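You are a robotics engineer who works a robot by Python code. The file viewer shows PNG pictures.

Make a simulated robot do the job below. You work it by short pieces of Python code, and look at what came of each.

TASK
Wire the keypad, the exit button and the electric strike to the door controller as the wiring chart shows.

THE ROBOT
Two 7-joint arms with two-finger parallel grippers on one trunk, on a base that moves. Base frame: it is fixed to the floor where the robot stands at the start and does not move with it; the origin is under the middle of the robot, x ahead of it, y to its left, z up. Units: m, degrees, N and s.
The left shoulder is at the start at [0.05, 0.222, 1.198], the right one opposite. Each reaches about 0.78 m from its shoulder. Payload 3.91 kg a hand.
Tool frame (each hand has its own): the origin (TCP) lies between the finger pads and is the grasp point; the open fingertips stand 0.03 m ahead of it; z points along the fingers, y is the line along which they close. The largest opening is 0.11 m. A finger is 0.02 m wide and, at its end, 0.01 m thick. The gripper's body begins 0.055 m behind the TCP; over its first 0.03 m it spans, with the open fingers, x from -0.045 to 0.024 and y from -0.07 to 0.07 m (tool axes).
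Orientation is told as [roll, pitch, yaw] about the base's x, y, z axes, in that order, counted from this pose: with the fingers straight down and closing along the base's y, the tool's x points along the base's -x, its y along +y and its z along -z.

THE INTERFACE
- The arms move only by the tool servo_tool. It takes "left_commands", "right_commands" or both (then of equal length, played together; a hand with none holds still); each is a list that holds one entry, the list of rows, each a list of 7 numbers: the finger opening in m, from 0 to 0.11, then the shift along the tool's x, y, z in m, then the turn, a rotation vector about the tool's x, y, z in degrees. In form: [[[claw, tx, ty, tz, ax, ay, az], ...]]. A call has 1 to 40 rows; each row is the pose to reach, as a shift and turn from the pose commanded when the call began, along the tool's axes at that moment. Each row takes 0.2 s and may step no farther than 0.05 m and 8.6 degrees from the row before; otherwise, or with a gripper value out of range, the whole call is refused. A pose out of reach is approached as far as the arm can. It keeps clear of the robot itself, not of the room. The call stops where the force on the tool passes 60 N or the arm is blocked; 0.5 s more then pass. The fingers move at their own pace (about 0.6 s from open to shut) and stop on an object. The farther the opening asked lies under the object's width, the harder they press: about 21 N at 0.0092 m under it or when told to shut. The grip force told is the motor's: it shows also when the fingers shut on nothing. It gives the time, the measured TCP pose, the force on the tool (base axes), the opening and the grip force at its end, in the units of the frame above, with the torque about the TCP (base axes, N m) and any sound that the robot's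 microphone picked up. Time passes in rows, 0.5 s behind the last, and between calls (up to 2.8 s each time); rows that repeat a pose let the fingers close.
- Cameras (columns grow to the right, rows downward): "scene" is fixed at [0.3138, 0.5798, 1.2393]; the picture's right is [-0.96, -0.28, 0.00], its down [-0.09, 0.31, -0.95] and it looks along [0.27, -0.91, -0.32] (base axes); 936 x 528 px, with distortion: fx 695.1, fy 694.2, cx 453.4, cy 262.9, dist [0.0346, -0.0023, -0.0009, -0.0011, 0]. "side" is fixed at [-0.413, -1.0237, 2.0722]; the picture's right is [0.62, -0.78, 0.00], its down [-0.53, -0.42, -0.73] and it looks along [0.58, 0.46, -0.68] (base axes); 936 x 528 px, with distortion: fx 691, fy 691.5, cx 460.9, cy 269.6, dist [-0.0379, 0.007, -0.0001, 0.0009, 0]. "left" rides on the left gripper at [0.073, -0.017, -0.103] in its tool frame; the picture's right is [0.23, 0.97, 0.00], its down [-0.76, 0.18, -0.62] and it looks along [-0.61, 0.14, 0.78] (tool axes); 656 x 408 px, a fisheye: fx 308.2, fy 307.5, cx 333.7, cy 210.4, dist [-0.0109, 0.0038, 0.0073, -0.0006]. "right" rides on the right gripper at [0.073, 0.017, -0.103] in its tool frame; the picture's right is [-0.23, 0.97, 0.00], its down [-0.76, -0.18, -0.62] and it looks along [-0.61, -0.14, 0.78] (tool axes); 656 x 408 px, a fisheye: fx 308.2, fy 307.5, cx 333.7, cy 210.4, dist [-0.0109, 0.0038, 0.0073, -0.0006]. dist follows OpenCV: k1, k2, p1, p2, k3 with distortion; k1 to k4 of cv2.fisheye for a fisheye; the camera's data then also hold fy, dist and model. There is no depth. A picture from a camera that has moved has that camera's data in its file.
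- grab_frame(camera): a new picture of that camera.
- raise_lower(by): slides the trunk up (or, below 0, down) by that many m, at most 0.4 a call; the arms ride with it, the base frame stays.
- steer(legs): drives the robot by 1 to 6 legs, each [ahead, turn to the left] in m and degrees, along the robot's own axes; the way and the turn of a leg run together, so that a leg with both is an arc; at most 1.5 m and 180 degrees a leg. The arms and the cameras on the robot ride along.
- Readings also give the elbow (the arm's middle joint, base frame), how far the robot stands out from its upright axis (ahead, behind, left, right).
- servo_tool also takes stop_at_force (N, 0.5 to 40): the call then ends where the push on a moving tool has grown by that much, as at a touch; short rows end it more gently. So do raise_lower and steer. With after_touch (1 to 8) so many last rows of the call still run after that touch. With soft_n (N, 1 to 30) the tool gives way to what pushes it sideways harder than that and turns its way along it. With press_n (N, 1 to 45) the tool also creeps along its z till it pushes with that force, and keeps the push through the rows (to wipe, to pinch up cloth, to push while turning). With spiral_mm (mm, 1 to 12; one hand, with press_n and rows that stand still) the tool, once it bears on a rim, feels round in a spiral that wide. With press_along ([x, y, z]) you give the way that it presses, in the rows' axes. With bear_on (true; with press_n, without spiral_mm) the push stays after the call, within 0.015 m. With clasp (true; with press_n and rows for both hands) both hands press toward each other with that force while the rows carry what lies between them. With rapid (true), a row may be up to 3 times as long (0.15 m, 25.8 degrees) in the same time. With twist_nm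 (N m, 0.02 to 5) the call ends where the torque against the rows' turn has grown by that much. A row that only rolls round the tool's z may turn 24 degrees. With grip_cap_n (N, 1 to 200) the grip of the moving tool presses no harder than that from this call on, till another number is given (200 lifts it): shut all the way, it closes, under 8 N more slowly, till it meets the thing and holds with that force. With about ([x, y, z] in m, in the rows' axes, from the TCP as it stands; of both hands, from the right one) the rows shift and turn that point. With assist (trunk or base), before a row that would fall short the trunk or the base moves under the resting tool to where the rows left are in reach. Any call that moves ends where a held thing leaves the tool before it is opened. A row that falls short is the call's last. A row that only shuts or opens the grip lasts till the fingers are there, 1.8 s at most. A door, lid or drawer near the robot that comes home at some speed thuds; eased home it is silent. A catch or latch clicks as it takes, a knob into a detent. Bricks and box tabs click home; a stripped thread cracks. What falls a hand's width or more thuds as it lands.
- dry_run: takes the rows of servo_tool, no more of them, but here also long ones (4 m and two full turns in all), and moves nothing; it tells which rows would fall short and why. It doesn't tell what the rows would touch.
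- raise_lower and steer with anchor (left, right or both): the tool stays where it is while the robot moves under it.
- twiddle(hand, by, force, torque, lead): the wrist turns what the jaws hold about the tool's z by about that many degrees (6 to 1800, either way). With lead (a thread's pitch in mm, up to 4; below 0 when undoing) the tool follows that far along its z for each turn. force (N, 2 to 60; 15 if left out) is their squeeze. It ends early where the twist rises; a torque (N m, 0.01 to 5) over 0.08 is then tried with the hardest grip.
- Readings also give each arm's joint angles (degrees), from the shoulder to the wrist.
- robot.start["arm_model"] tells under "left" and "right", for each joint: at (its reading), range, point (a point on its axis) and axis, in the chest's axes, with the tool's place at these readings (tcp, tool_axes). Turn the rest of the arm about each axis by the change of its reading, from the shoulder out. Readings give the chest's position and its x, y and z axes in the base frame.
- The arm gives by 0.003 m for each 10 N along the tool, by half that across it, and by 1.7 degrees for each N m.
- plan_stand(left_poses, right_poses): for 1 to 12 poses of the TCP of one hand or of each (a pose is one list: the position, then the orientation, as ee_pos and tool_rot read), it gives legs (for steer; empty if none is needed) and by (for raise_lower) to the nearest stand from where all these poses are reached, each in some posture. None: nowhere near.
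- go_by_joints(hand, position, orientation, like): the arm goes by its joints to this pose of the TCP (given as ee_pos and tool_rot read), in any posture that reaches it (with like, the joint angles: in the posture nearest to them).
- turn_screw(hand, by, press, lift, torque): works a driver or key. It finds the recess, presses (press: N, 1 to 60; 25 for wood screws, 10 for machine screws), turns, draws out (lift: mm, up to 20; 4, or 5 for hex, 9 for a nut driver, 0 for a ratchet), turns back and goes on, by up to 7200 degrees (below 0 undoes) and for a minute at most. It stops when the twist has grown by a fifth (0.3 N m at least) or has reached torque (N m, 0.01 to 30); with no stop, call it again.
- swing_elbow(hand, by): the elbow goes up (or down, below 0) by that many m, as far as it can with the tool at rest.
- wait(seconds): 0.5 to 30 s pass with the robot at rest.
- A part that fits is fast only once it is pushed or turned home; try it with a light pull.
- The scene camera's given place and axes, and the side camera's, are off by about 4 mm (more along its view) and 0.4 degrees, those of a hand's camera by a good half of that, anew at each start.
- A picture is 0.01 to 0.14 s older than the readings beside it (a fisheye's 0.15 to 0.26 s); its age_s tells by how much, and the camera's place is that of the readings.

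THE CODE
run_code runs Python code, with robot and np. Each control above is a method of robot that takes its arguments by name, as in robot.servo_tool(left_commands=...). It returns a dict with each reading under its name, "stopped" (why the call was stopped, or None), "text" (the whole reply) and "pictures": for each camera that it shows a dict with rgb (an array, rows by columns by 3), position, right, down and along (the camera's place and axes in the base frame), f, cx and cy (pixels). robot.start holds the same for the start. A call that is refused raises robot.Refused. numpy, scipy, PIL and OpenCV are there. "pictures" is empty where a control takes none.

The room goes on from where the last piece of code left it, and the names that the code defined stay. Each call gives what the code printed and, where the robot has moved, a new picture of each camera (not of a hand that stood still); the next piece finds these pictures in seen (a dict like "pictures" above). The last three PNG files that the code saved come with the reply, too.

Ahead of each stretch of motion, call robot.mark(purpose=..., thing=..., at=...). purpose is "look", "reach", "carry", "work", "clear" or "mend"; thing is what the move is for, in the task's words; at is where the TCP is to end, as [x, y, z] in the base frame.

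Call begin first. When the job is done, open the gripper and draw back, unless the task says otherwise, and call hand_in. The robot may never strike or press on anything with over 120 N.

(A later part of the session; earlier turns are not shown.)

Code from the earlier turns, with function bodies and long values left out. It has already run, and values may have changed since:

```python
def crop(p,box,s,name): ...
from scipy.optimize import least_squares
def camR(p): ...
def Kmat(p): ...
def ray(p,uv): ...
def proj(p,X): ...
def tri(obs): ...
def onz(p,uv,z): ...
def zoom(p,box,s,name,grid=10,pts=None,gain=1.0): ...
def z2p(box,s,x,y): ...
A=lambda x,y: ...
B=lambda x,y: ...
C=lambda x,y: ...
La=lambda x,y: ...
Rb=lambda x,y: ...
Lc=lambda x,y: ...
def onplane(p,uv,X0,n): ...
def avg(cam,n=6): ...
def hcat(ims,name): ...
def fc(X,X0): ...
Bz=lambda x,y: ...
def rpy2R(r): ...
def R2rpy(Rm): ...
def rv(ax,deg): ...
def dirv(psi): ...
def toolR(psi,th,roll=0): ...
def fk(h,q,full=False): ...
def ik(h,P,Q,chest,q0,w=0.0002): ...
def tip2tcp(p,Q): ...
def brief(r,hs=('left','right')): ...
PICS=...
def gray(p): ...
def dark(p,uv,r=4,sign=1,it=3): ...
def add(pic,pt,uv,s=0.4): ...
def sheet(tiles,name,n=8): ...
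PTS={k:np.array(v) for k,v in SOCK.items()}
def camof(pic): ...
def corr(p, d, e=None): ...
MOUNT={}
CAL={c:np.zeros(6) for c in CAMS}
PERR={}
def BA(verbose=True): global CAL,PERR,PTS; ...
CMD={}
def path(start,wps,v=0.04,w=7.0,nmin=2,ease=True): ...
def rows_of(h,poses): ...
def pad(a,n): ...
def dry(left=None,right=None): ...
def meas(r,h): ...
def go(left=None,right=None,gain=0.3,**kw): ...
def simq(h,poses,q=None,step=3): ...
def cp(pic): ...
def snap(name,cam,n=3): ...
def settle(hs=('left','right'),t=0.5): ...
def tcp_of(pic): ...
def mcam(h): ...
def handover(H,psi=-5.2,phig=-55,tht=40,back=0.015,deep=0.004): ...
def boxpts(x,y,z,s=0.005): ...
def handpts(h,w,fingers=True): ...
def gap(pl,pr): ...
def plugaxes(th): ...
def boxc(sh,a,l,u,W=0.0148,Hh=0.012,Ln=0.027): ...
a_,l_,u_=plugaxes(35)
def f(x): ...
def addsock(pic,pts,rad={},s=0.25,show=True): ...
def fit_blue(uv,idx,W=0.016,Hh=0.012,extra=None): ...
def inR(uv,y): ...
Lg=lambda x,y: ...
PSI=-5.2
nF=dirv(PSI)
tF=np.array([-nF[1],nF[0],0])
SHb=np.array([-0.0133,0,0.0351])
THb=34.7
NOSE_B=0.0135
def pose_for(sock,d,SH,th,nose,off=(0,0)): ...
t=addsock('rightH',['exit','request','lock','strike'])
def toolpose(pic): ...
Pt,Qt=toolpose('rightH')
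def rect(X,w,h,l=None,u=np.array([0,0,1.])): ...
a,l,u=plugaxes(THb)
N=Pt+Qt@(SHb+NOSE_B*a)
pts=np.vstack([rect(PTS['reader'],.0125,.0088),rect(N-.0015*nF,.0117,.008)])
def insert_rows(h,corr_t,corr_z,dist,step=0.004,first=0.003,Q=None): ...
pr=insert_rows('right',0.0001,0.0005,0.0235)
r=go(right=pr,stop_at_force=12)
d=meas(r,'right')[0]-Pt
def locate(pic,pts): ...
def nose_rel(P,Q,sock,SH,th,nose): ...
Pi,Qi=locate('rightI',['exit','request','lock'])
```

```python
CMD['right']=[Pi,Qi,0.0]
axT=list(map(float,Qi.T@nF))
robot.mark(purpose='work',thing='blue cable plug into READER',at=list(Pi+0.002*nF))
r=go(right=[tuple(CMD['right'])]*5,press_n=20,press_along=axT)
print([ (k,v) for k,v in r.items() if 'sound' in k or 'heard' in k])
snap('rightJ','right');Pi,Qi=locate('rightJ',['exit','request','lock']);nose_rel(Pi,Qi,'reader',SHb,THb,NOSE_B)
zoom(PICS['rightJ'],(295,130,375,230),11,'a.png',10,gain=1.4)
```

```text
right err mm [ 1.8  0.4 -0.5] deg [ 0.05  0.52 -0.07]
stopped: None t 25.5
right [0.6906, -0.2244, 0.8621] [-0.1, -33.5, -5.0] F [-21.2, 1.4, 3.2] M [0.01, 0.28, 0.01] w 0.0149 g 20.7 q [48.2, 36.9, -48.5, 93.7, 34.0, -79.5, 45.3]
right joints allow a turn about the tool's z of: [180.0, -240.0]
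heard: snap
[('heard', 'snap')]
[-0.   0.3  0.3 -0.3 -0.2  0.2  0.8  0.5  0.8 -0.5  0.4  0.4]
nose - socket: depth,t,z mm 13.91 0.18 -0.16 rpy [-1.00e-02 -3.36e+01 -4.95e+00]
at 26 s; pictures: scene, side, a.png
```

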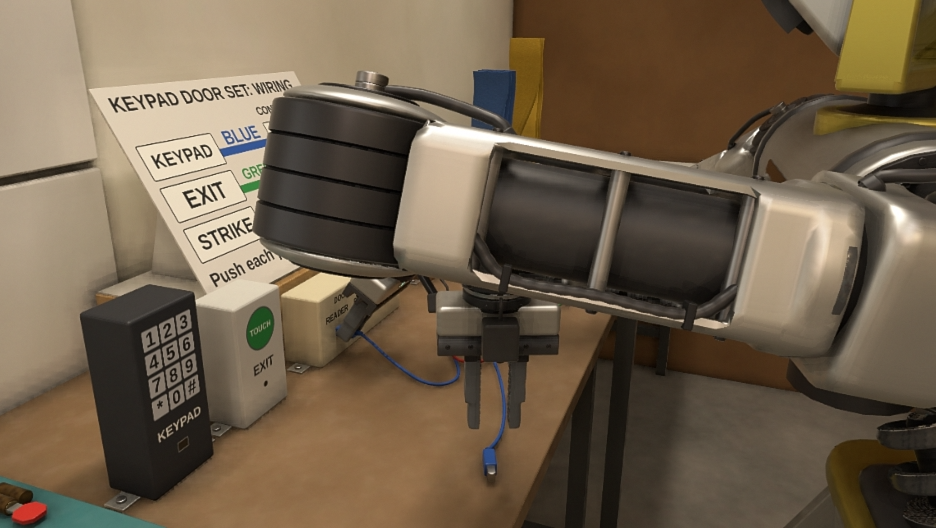

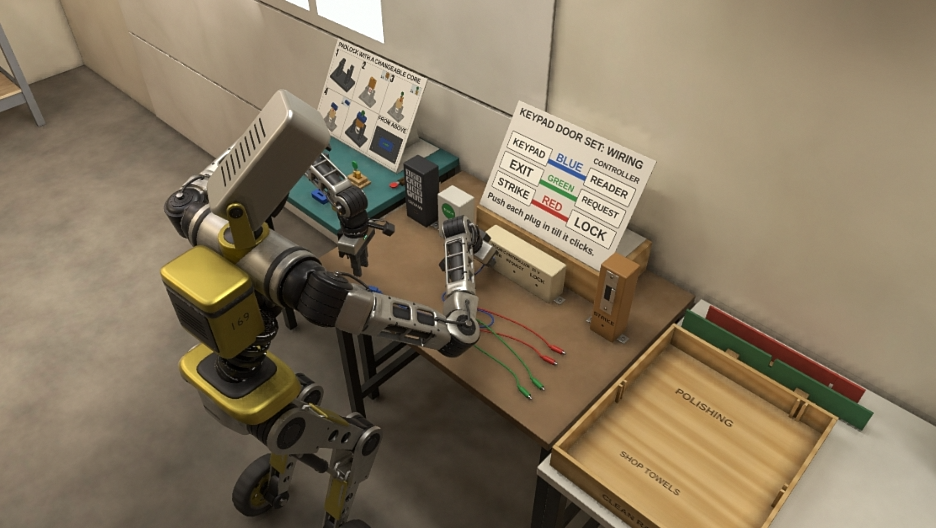

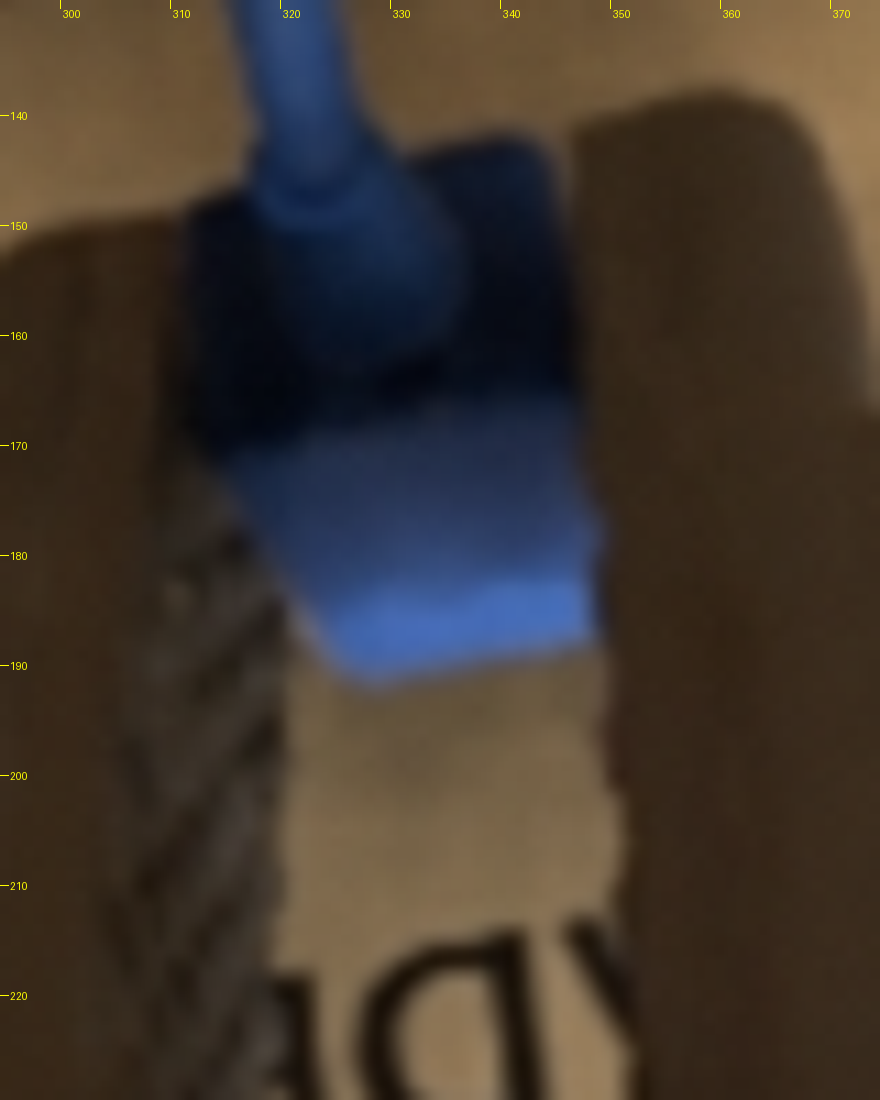

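```python
r=settle(['right'])
F0=np.array(r['right_contact_force'])@nF;print('axial force',F0)
snap('rightJ2','right');Pi,Qi=locate('rightJ2',['exit','request','lock']);nose_rel(Pi,Qi,'reader',SHb,THb,NOSE_B)
```

```text
stopped: None t 26.1
right [0.6906, -0.2244, 0.8621] [0.0, -33.5, -4.9] F [-22.1, 0.0, 2.7] M [0.01, 0.25, -0.03] w 0.0149 g 21.2 q [48.2, 36.9, -48.5, 93.7, 34.1, -79.5, 45.3]
axial force -22.009045209412946
[-0.   0.2  0.1 -0.3 -0.   0.3  0.8  0.6  0.8 -0.3  0.4 -0. ]
nose - socket: depth,t,z mm 13.95 0.3 -0.2 rpy [-3.000e-02 -3.356e+01 -4.880e+00]
at 26 s; pictures: scene, side
```

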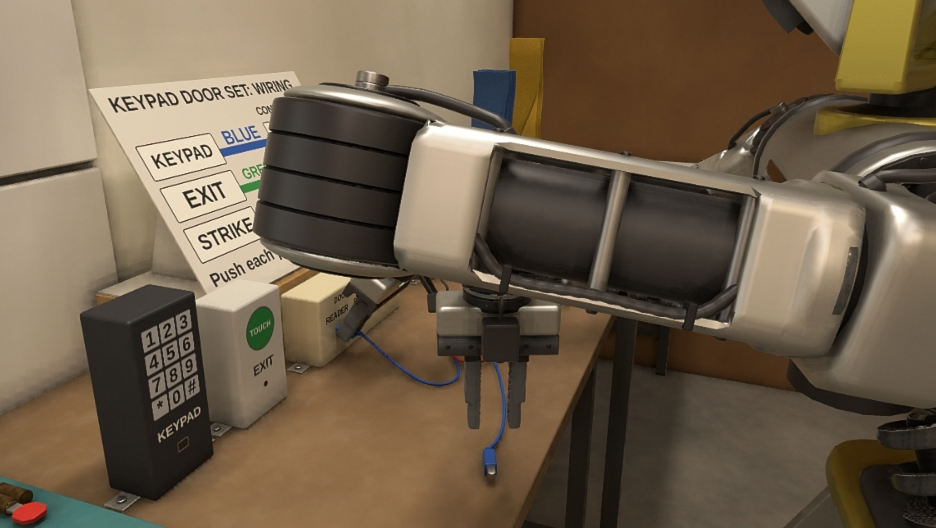

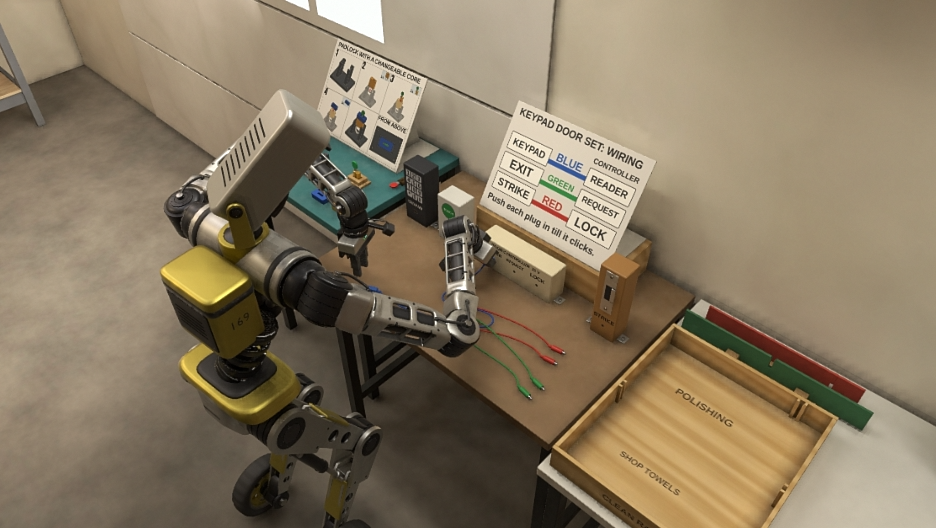

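```python
CMD['right']=[Pi+0.0046*nF,Qi,0.0]
def pull(d):
    p0,Q0,g=CMD['right']
    robot.mark(purpose='work',thing='light pull on the plug',at=list(p0-d*nF))
    r=go(right=[(p0-d*k*nF,Q0,0) for k in (.4,.8,1,1)],gain=0);print('axial force',round(np.array(r['right_contact_force'])@nF,1));return r
r=pull(0.0054)
snap('rightK','right');Pi,Qi=locate('rightK',['exit','request','lock']);nose_rel(Pi,Qi,'reader',SHb,THb,NOSE_B)
```

```text
right err mm [-0.1  0.6 -1. ] deg [-0.02 -0.54 -0.1 ]
stopped: None t 26.9
right [0.6904, -0.2243, 0.8618] [0.0, -34.1, -5.0] F [-6.0, 0.3, 0.6] M [-0.02, 0.09, 0.0] w 0.0149 g 21.0 q [47.8, 37.2, -48.4, 94.5, 33.5, -79.3, 45.8]
right joints allow a turn about the tool's z of: [180.0, -260.0]
axial force -6.0
[-0.2  0.  -0.4 -0.2  0.8  0.   2.  -0.5 -1.9 -0.1 -0.3 -0.4]
nose - socket: depth,t,z mm 13.84 0.52 -0.06 rpy [-3.000e-02 -3.401e+01 -5.020e+00]
at 27 s; pictures: scene, side
```

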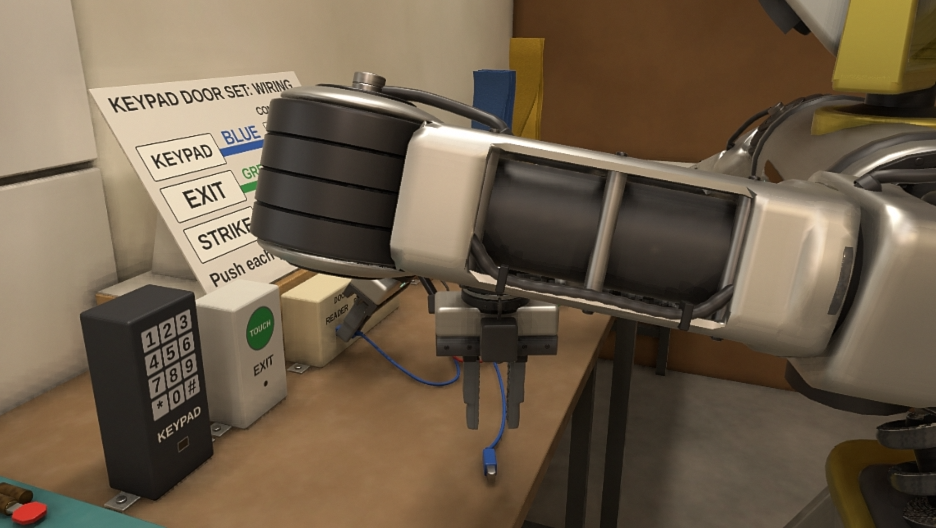

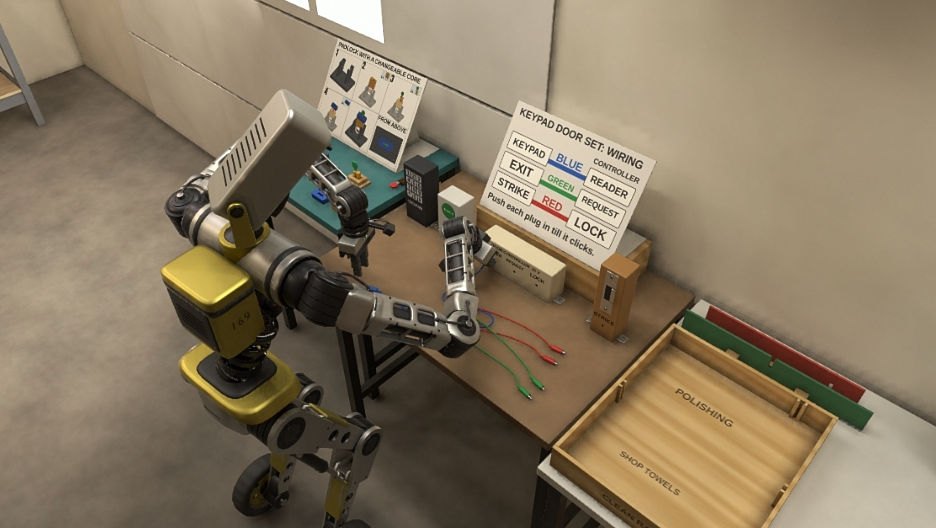

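```python
r=pull(0.0037)
snap('rightK','right');Pi,Qi=locate('rightK',['exit','request','lock']);nose_rel(Pi,Qi,'reader',SHb,THb,NOSE_B)
```

```text
right err mm [ 3.7 -1.6 -1.5] deg [ 0.03 -0.84 -0.04]
stopped: None t 28.0
right [0.6905, -0.2262, 0.8613] [0.1, -34.4, -5.0] F [3.6, 0.5, 0.0] M [0.04, 0.03, 0.03] w 0.0149 g 21.4 q [47.5, 37.4, -48.3, 95.0, 33.2, -79.0, 46.0]
right joints allow a turn about the tool's z of: [180.0, -260.0]
axial force 3.5
[-0.1 -0.  -0.2 -0.1  0.3  0.2  0.8 -0.2 -0.   0.4  0.1 -0.4]
nose - socket: depth,t,z mm 13.88 0.39 -0.05 rpy [  0.12 -34.38  -5.01]
at 28 s; pictures: scene, side
```

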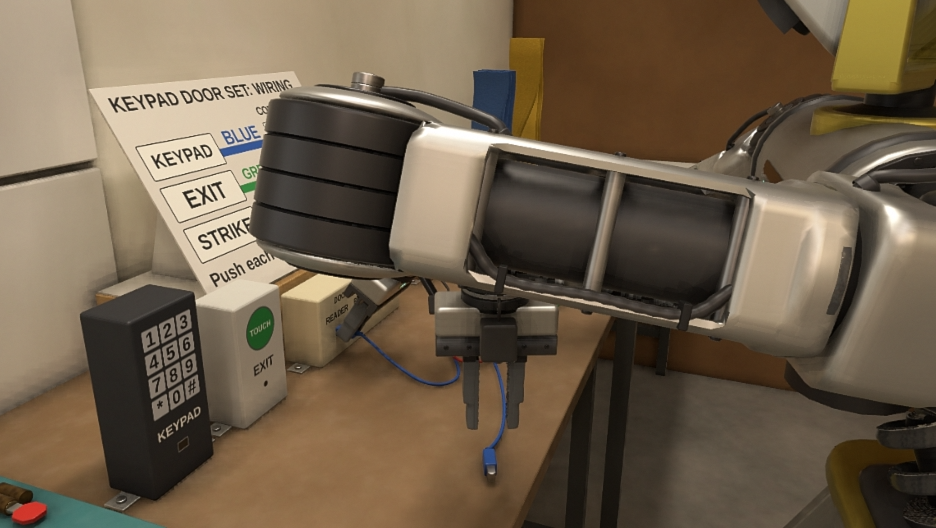

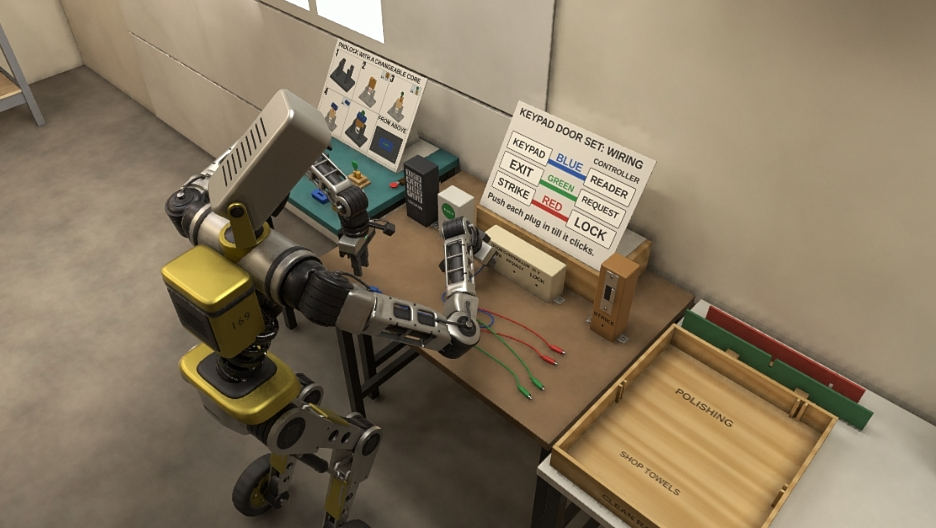

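```python
CMD['right']=[Pi-0.0012*nF,toolR(-5.0,34.3),0.0]
def release(h,w=0.03,d=0.05):
    c=CMD[h];ps=[(c[0],c[1],w)]+path((c[0],c[1],w),[(c[0]-d*c[1][:,2],c[1],w)],v=0.025)
    return ps
pr=release('right',0.032,0.045)
robot.mark(purpose='clear',thing='blue cable plug',at=list(pr[-1][0]))
r=go(right=pr,gain=0.5)
snap('leftI','left');snap('scene5','scene');snap('rightL','right')
u=proj(cp('leftI'),[PTS['b1f'],PTS['b1r']])
zoom(PICS['leftI'],(300,30,400,150),9,'a.png',10,gain=1.4,pts=u)
zoom(PICS['scene5'],(320,300,390,350),16,'b.png',10,gain=1.4)
```

```text
right err mm [-0.6 -1.1 -1.3] deg [ 0.07 -0.11  0.06]
stopped: None t 29.7
right [0.6638, -0.2237, 0.8982] [0.1, -34.4, -5.0] F [-0.3, 0.6, 0.8] M [-0.02, 0.02, 0.0] w 0.032 g 0.0 q [48.2, 40.4, -46.1, 104.0, 35.7, -86.1, 48.2]
right joints allow a turn about the tool's z of: [180.0, -240.0]
at 30 s; pictures: scene, right, side, a.png, b.png
```

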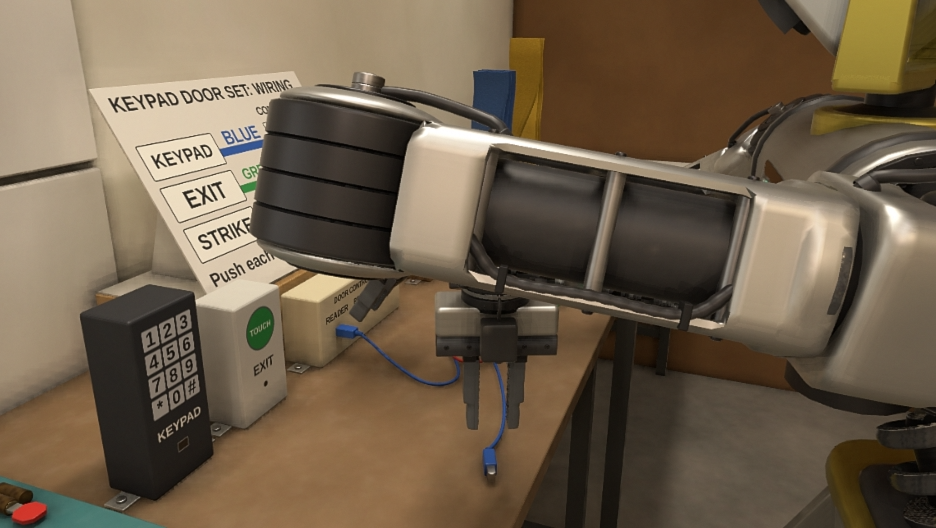

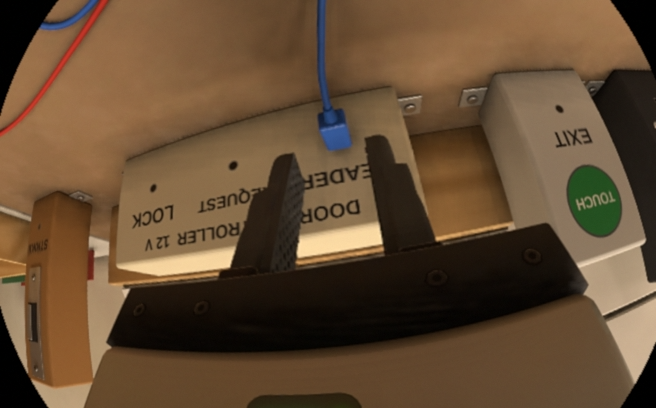

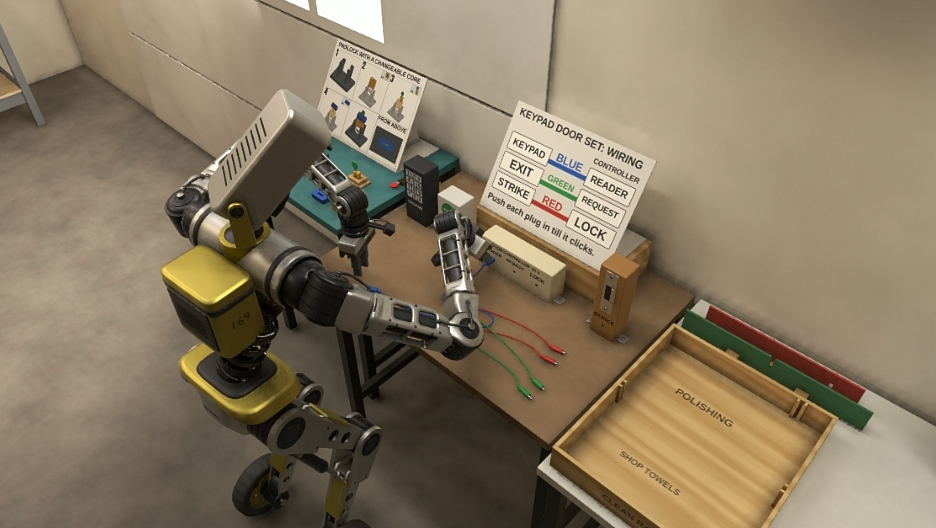

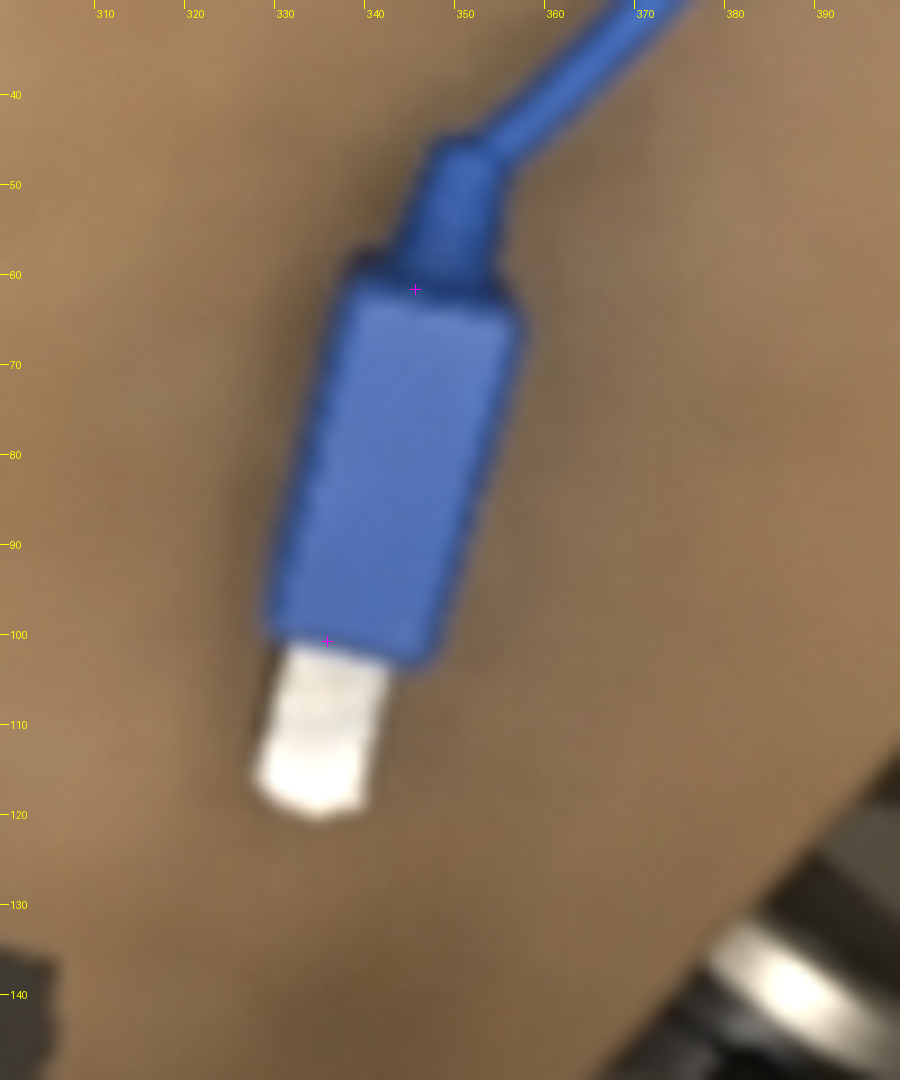

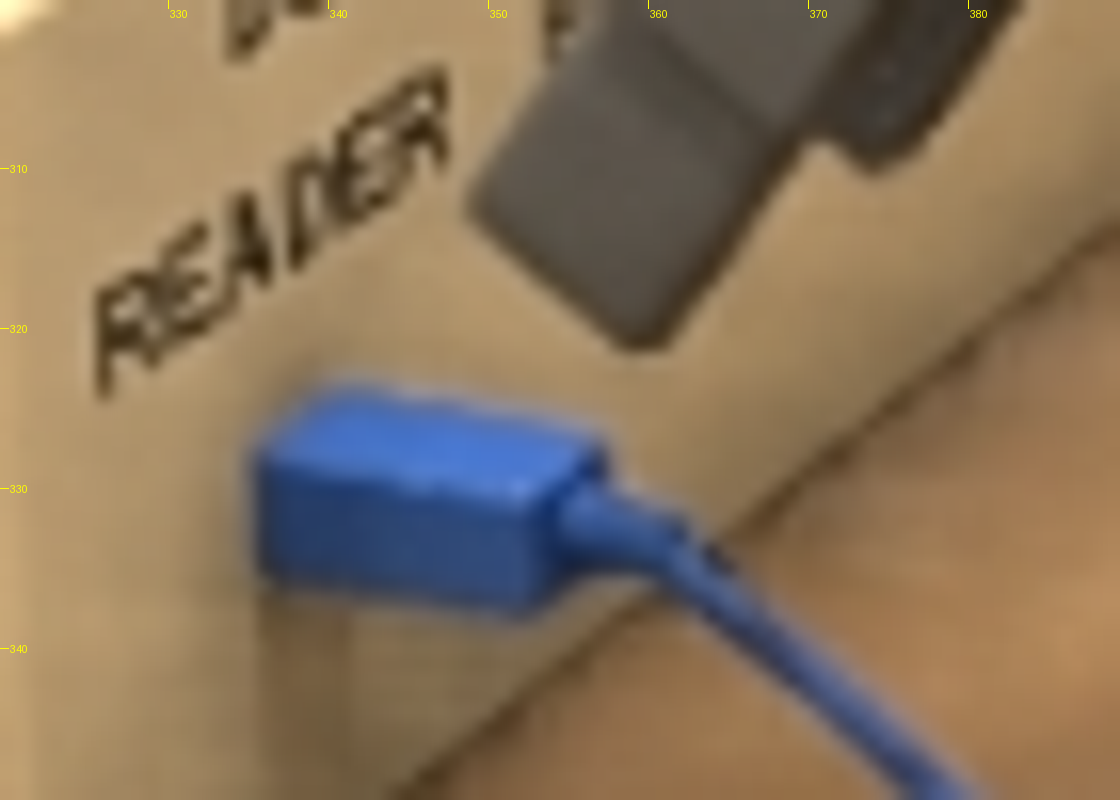

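```python
Pl=(meas(r,'left')[0]+tcp_of('leftI')[0]+CMD['left'][0])/3;Ql=CMD['left'][1];print(Pl,CMD['left'][0])
m=mcam('left');zz=Pl[2]-0.8155
f_=onz(m,z2p((300,30),9,348,654),zz);b_=onz(m,z2p((300,30),9,437,300),zz);print(f_,b_,np.degrees(np.arctan2(b_[1]-f_[1],b_[0]-f_[0])))
shift=np.array([f_[0]-0.0122,f_[1]-0.0004,Pl[2]-0.8328])
G=CMD['left'][0]+Ql@shift;print(G)
pl=path(CMD['left'],[(G,Ql,0.028)],v=0.022)
robot.mark(purpose='reach',thing='blue cable plug',at=list(G))
r=go(left=pl+[(G,Ql,0.0)],gain=0.2)
p=snap('leftJ','left');zoom(p,(280,60,400,200),7,'a.png',10,gain=1.5)
```

```text
[ 0.44900881 -0.00759808  0.89967061] [ 0.44889899 -0.0079105   0.89991   ]
[0.01268106 0.00134067 0.08417061] [0.03938686 0.00105709 0.08417061] -0.6083674144112745
[ 0.44815808 -0.00865267  0.83303926]
left err mm [-0.6  0.8  0.4] deg [0.14 0.15 0.09]
stopped: None t 31.7
left [0.4476, -0.0079, 0.8334] [0.1, -0.2, 108.9] F [0.1, -0.5, 0.4] M [0.01, 0.0, 0.01] w 0.0071 g 20.8 q [93.2, 10.7, -111.8, 108.7, -93.9, 69.1, 26.9]
left joints allow a turn about the tool's z of: [190.0, -160.0]
at 32 s; pictures: scene, left, side, a.png
```

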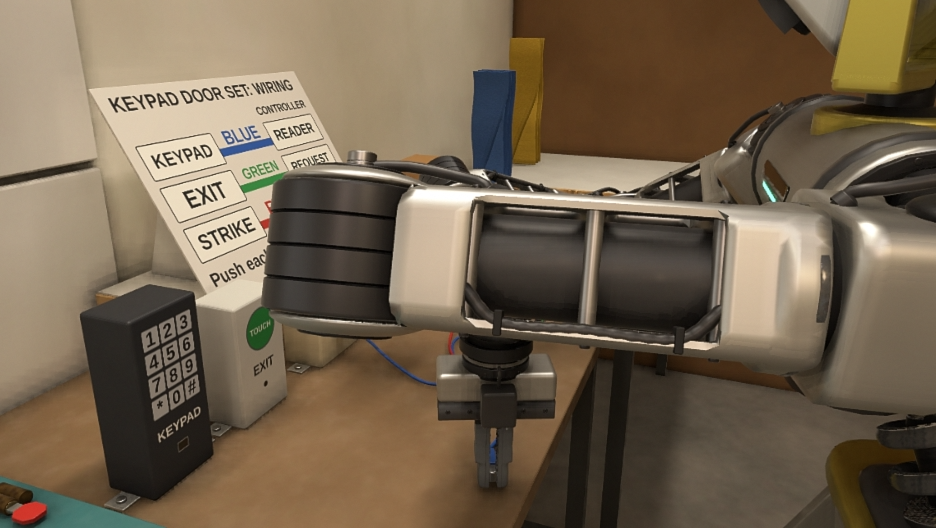

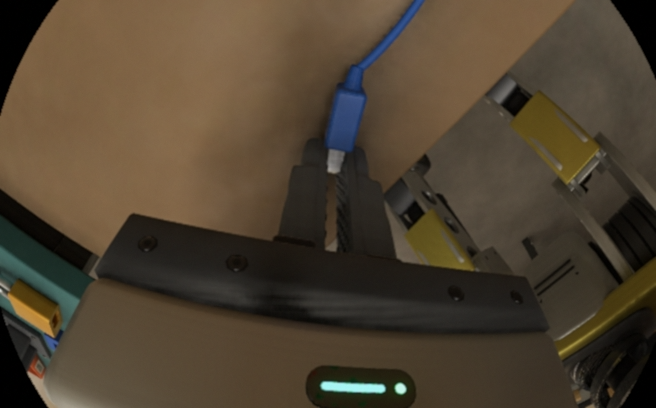

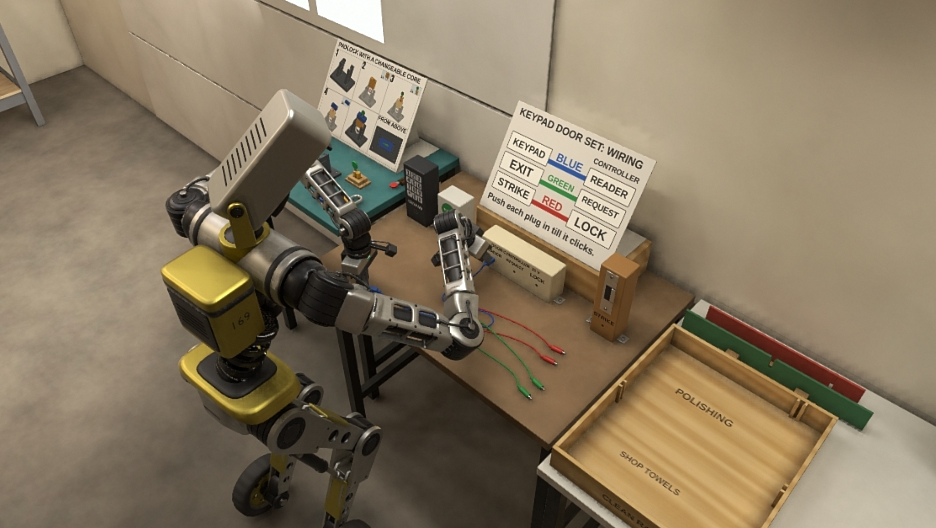

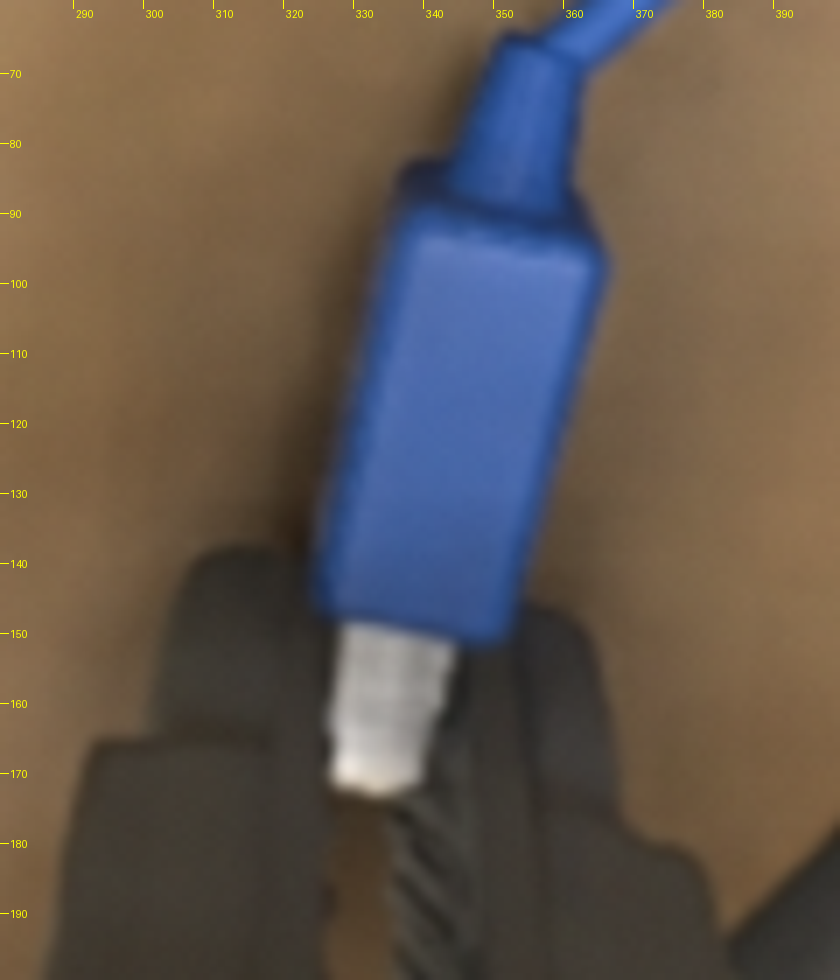

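```python
SH_L=np.array([0.012,0.0003,0.0238])
H=np.array([0.62,-0.05,0.895])
pg,Qg,pt,Qt=handover(H,tht=35)
c=CMD['left']
pl=path(c,[(c[0]+[0.006,0,0.035],toolR(100,0),0),(pg,Qg,0)])
pr=path(CMD['right'],[(pt-0.04*Qt[:,2]+[0.02,-0.07,0.01],toolR(PSI,35,20),0.034),(pt-0.04*Qt[:,2],Qt,0.034)],nmin=len(pl))
print(gap(pl,pr))
simq('right',pr,step=6);simq('left',pl,step=6)
d=dry(left=pl,right=pr)
if 'every row' in d['text'] and gap(pl,pr).min()>20:
    robot.mark(purpose='carry',thing='blue cable plug',at=list(pg))
    r=go(left=pl,right=pr,gain=0.15)
    p=snap('rightM','right');snap('leftM','left')
    pc,Qc,_=CMD['right'];sh_pred=Qc.T@(H-pc);m=mcam('right')
    zoom(p,(300,90,380,170),12,'a.png',10,gain=1.3,pts=proj(m,boxc(sh_pred,a_,l_,u_,.0155,.0115)))
```

```text
[57. 51. 49. 46. 44. 42. 41. 41. 43. 46. 49. 46. 45. 46. 42. 30. 25. 26.
 30. 33.]
0 [ 49.  41. -48. 105.  37. -86.  50.] 0.0 0.0 elb [ 0.36 -0.41  0.98] wr [ 0.55 -0.21  1.06]
6 [ 55.  49. -54. 119.  47. -83.  67.] 0.0 0.0 elb [ 0.35 -0.44  1.01] wr [ 0.5  -0.2   1.09]
12 [ 57.  49. -59. 127.  47. -76.  81.] 0.0 0.0 elb [ 0.35 -0.44  1.02] wr [ 0.46 -0.18  1.09]
18 [ 54.  45. -61. 128.  40. -69.  92.] 0.0 0.0 elb [ 0.36 -0.42  1.  ] wr [ 0.45 -0.16  1.07]
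19 [ 54.  45. -62. 128.  40. -69.  93.] 0.0 0.0 elb [ 0.36 -0.42  0.99] wr [ 0.45 -0.16  1.07]
0 [  93.   12. -109.  109.  -93.   72.   23.] 0.0 0.0 elb [0.46 0.27 1.13] wr [ 0.45 -0.01  1.04]
6 [  92.   24. -101.  116. -105.   65.  -12.] 0.0 0.0 elb [0.45 0.32 1.12] wr [0.46 0.04 1.07]
12 [ 83.  33. -94. 108. -99.  46. -69.] 0.0 0.0 elb [0.43 0.37 1.09] wr [0.52 0.1  1.05]
18 [  66.   23.  -70.   74.  -70.   59. -148.] 0.0 0.0 elb [0.43 0.32 1.01] wr [0.64 0.12 1.02]
19 [  64.   21.  -66.   71.  -71.   62. -151.] 0.0 0.0 elb [0.43 0.31 1.  ] wr [0.65 0.12 1.02]
20 rows: every row is in reach
left err mm [-0.6  0.2 -0.8] deg [-0.02 -0.2   0.  ]
right err mm [ 0.7  0.4 -0.8] deg [-0.19 -0.32 -0.23]
stopped: None t 36.1
left [0.6331, -0.0316, 0.9081] [-55.0, -0.2, -5.2] F [0.4, 0.6, -0.2] M [0.0, -0.01, 0.02] w 0.0071 g 20.8 q [73.2, 23.3, -81.5, 71.6, -57.0, 54.3, -155.4]
right [0.5653, -0.0757, 0.9385] [40.5, -28.4, -27.3] F [-0.2, 0.3, -0.2] M [0.01, 0.04, 0.03] w 0.0326 g 0.0 q [34.9, 32.4, -39.8, 128.6, 34.2, -81.3, 76.8]
left joints allow a turn about the tool's z of: [20.0, -360.0]
right joints allow a turn about the tool's z of: [120.0, -330.0]
at 36 s; pictures: scene, right, left, side, a.png
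```

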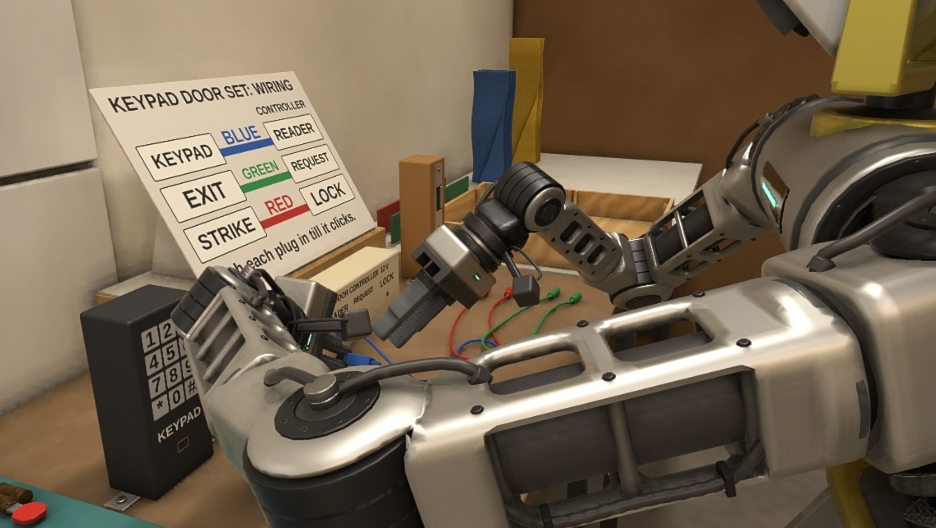

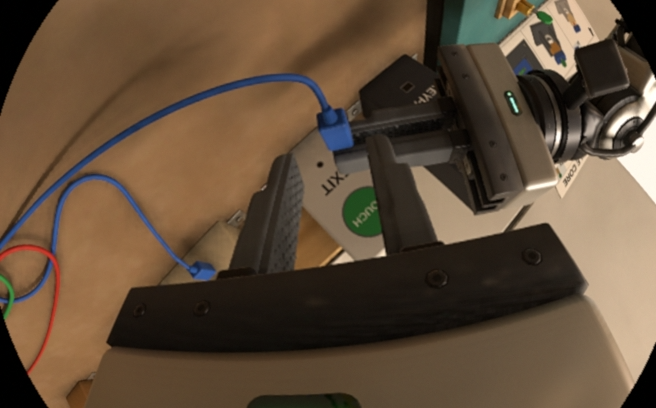

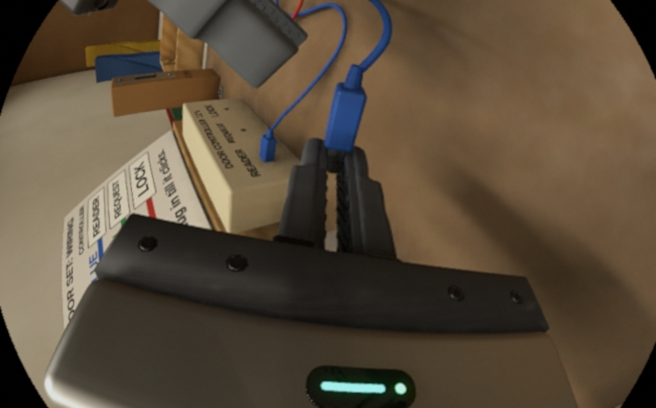

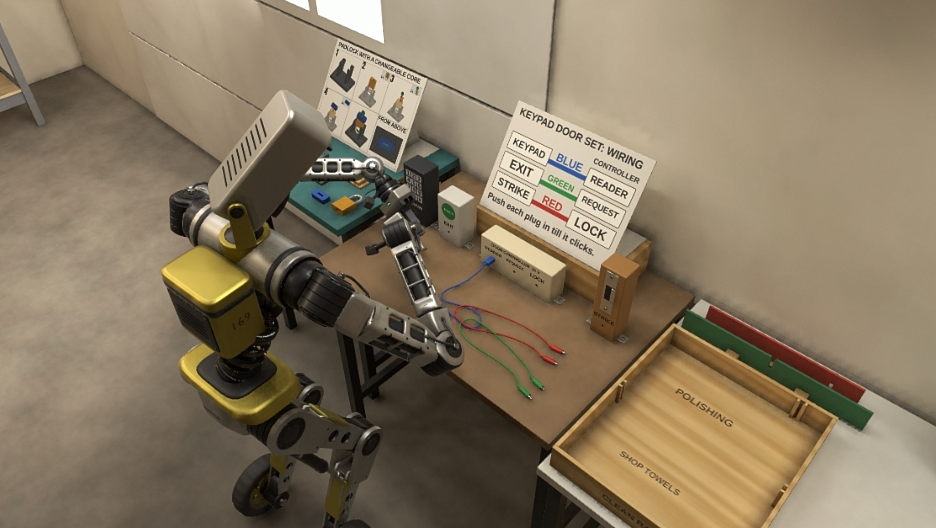

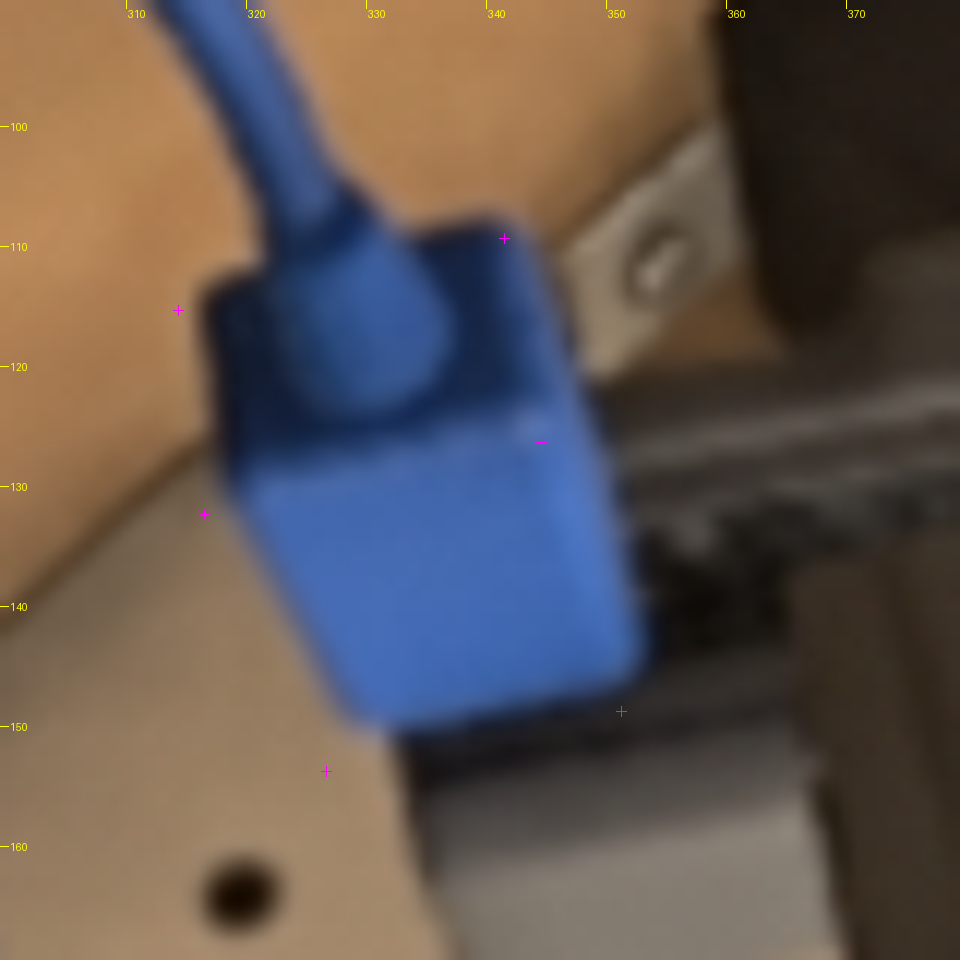

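```python
uv=np.array([z2p((300,90),12,*q) for q in [(224,482),(570,405),(652,677),(346,737),(195,289),(522,208)]])
def f(x): return np.r_[(proj(m,boxc(x[:3],a_,l_,u_,.0155,.0115))-uv).ravel()/0.5,(x[:3]-sh_pred)/0.0015]
s=least_squares(f,sh_pred,x_scale=.001);print(s.x.round(4),s.fun.round(1),[(round(float((s.x[:3]-sh_pred)@v)*1000,1)) for v in (a_,l_,u_)])
pc,Qc,_=CMD['right'];tgt=pc+Qc@(s.x-SHb)
pr=path(CMD['right'],[(tgt,Qc,0.03)],v=0.018)
print(gap([tuple(CMD['left'])],[pr[-1]]))
robot.mark(purpose='reach',thing='blue cable plug',at=list(tgt))
r=go(right=pr+[(tgt,Qc,0.0)],gain=0.1);brief(r,['left'])
p=snap('rightN','right');snap('leftN','left')
zoom(PICS['leftN'],(250,30,430,200),5,'b.png',10,gain=1.4)
t=addsock('rightM',['exit','keypad'])+addsock('rightN',['keypad']);sheet(t,'a.png')
```

```text
[-0.0111  0.0014  0.0751] [ 0.6 -0.1 -0.8  0.7 -1.8  0.9  0.   0.9  0.9 -1.8  0.8 -0.2  0.7  0.9
  0.4] [-0.5, 1.3, -1.2]
[8.]
right err mm [ 0.4 -1.  -0.1] deg [-0.36 -0.28 -0.49]
stopped: None t 37.9
right [0.588, -0.0584, 0.912] [40.3, -28.5, -27.5] F [-0.8, -1.0, 0.4] M [-0.03, 0.0, -0.03] w 0.0148 g 20.9 q [34.6, 28.6, -42.9, 121.2, 30.3, -76.6, 74.9]
right joints allow a turn about the tool's z of: [110.0, -340.0]
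stopped: None t 37.9
left [0.6332, -0.0311, 0.9083] [-54.9, -0.1, -5.1] F [0.8, 0.5, 0.6] M [0.02, -0.01, 0.01] w 0.0071 g 21.0 q [73.3, 23.4, -81.6, 71.7, -57.1, 54.2, -155.2]
rightM exit [319.58 164.21] [-0.  -0.9]
   box (299, 145, 339, 185)
rightM keypad [407.02  87.21] [0. 0.]
   box (387, 67, 427, 107)
rightN keypad [415.14  99.94] [0. 0.]
   box (395, 79, 435, 119)
at 38 s; pictures: scene, right, side, b.png, a.png
```

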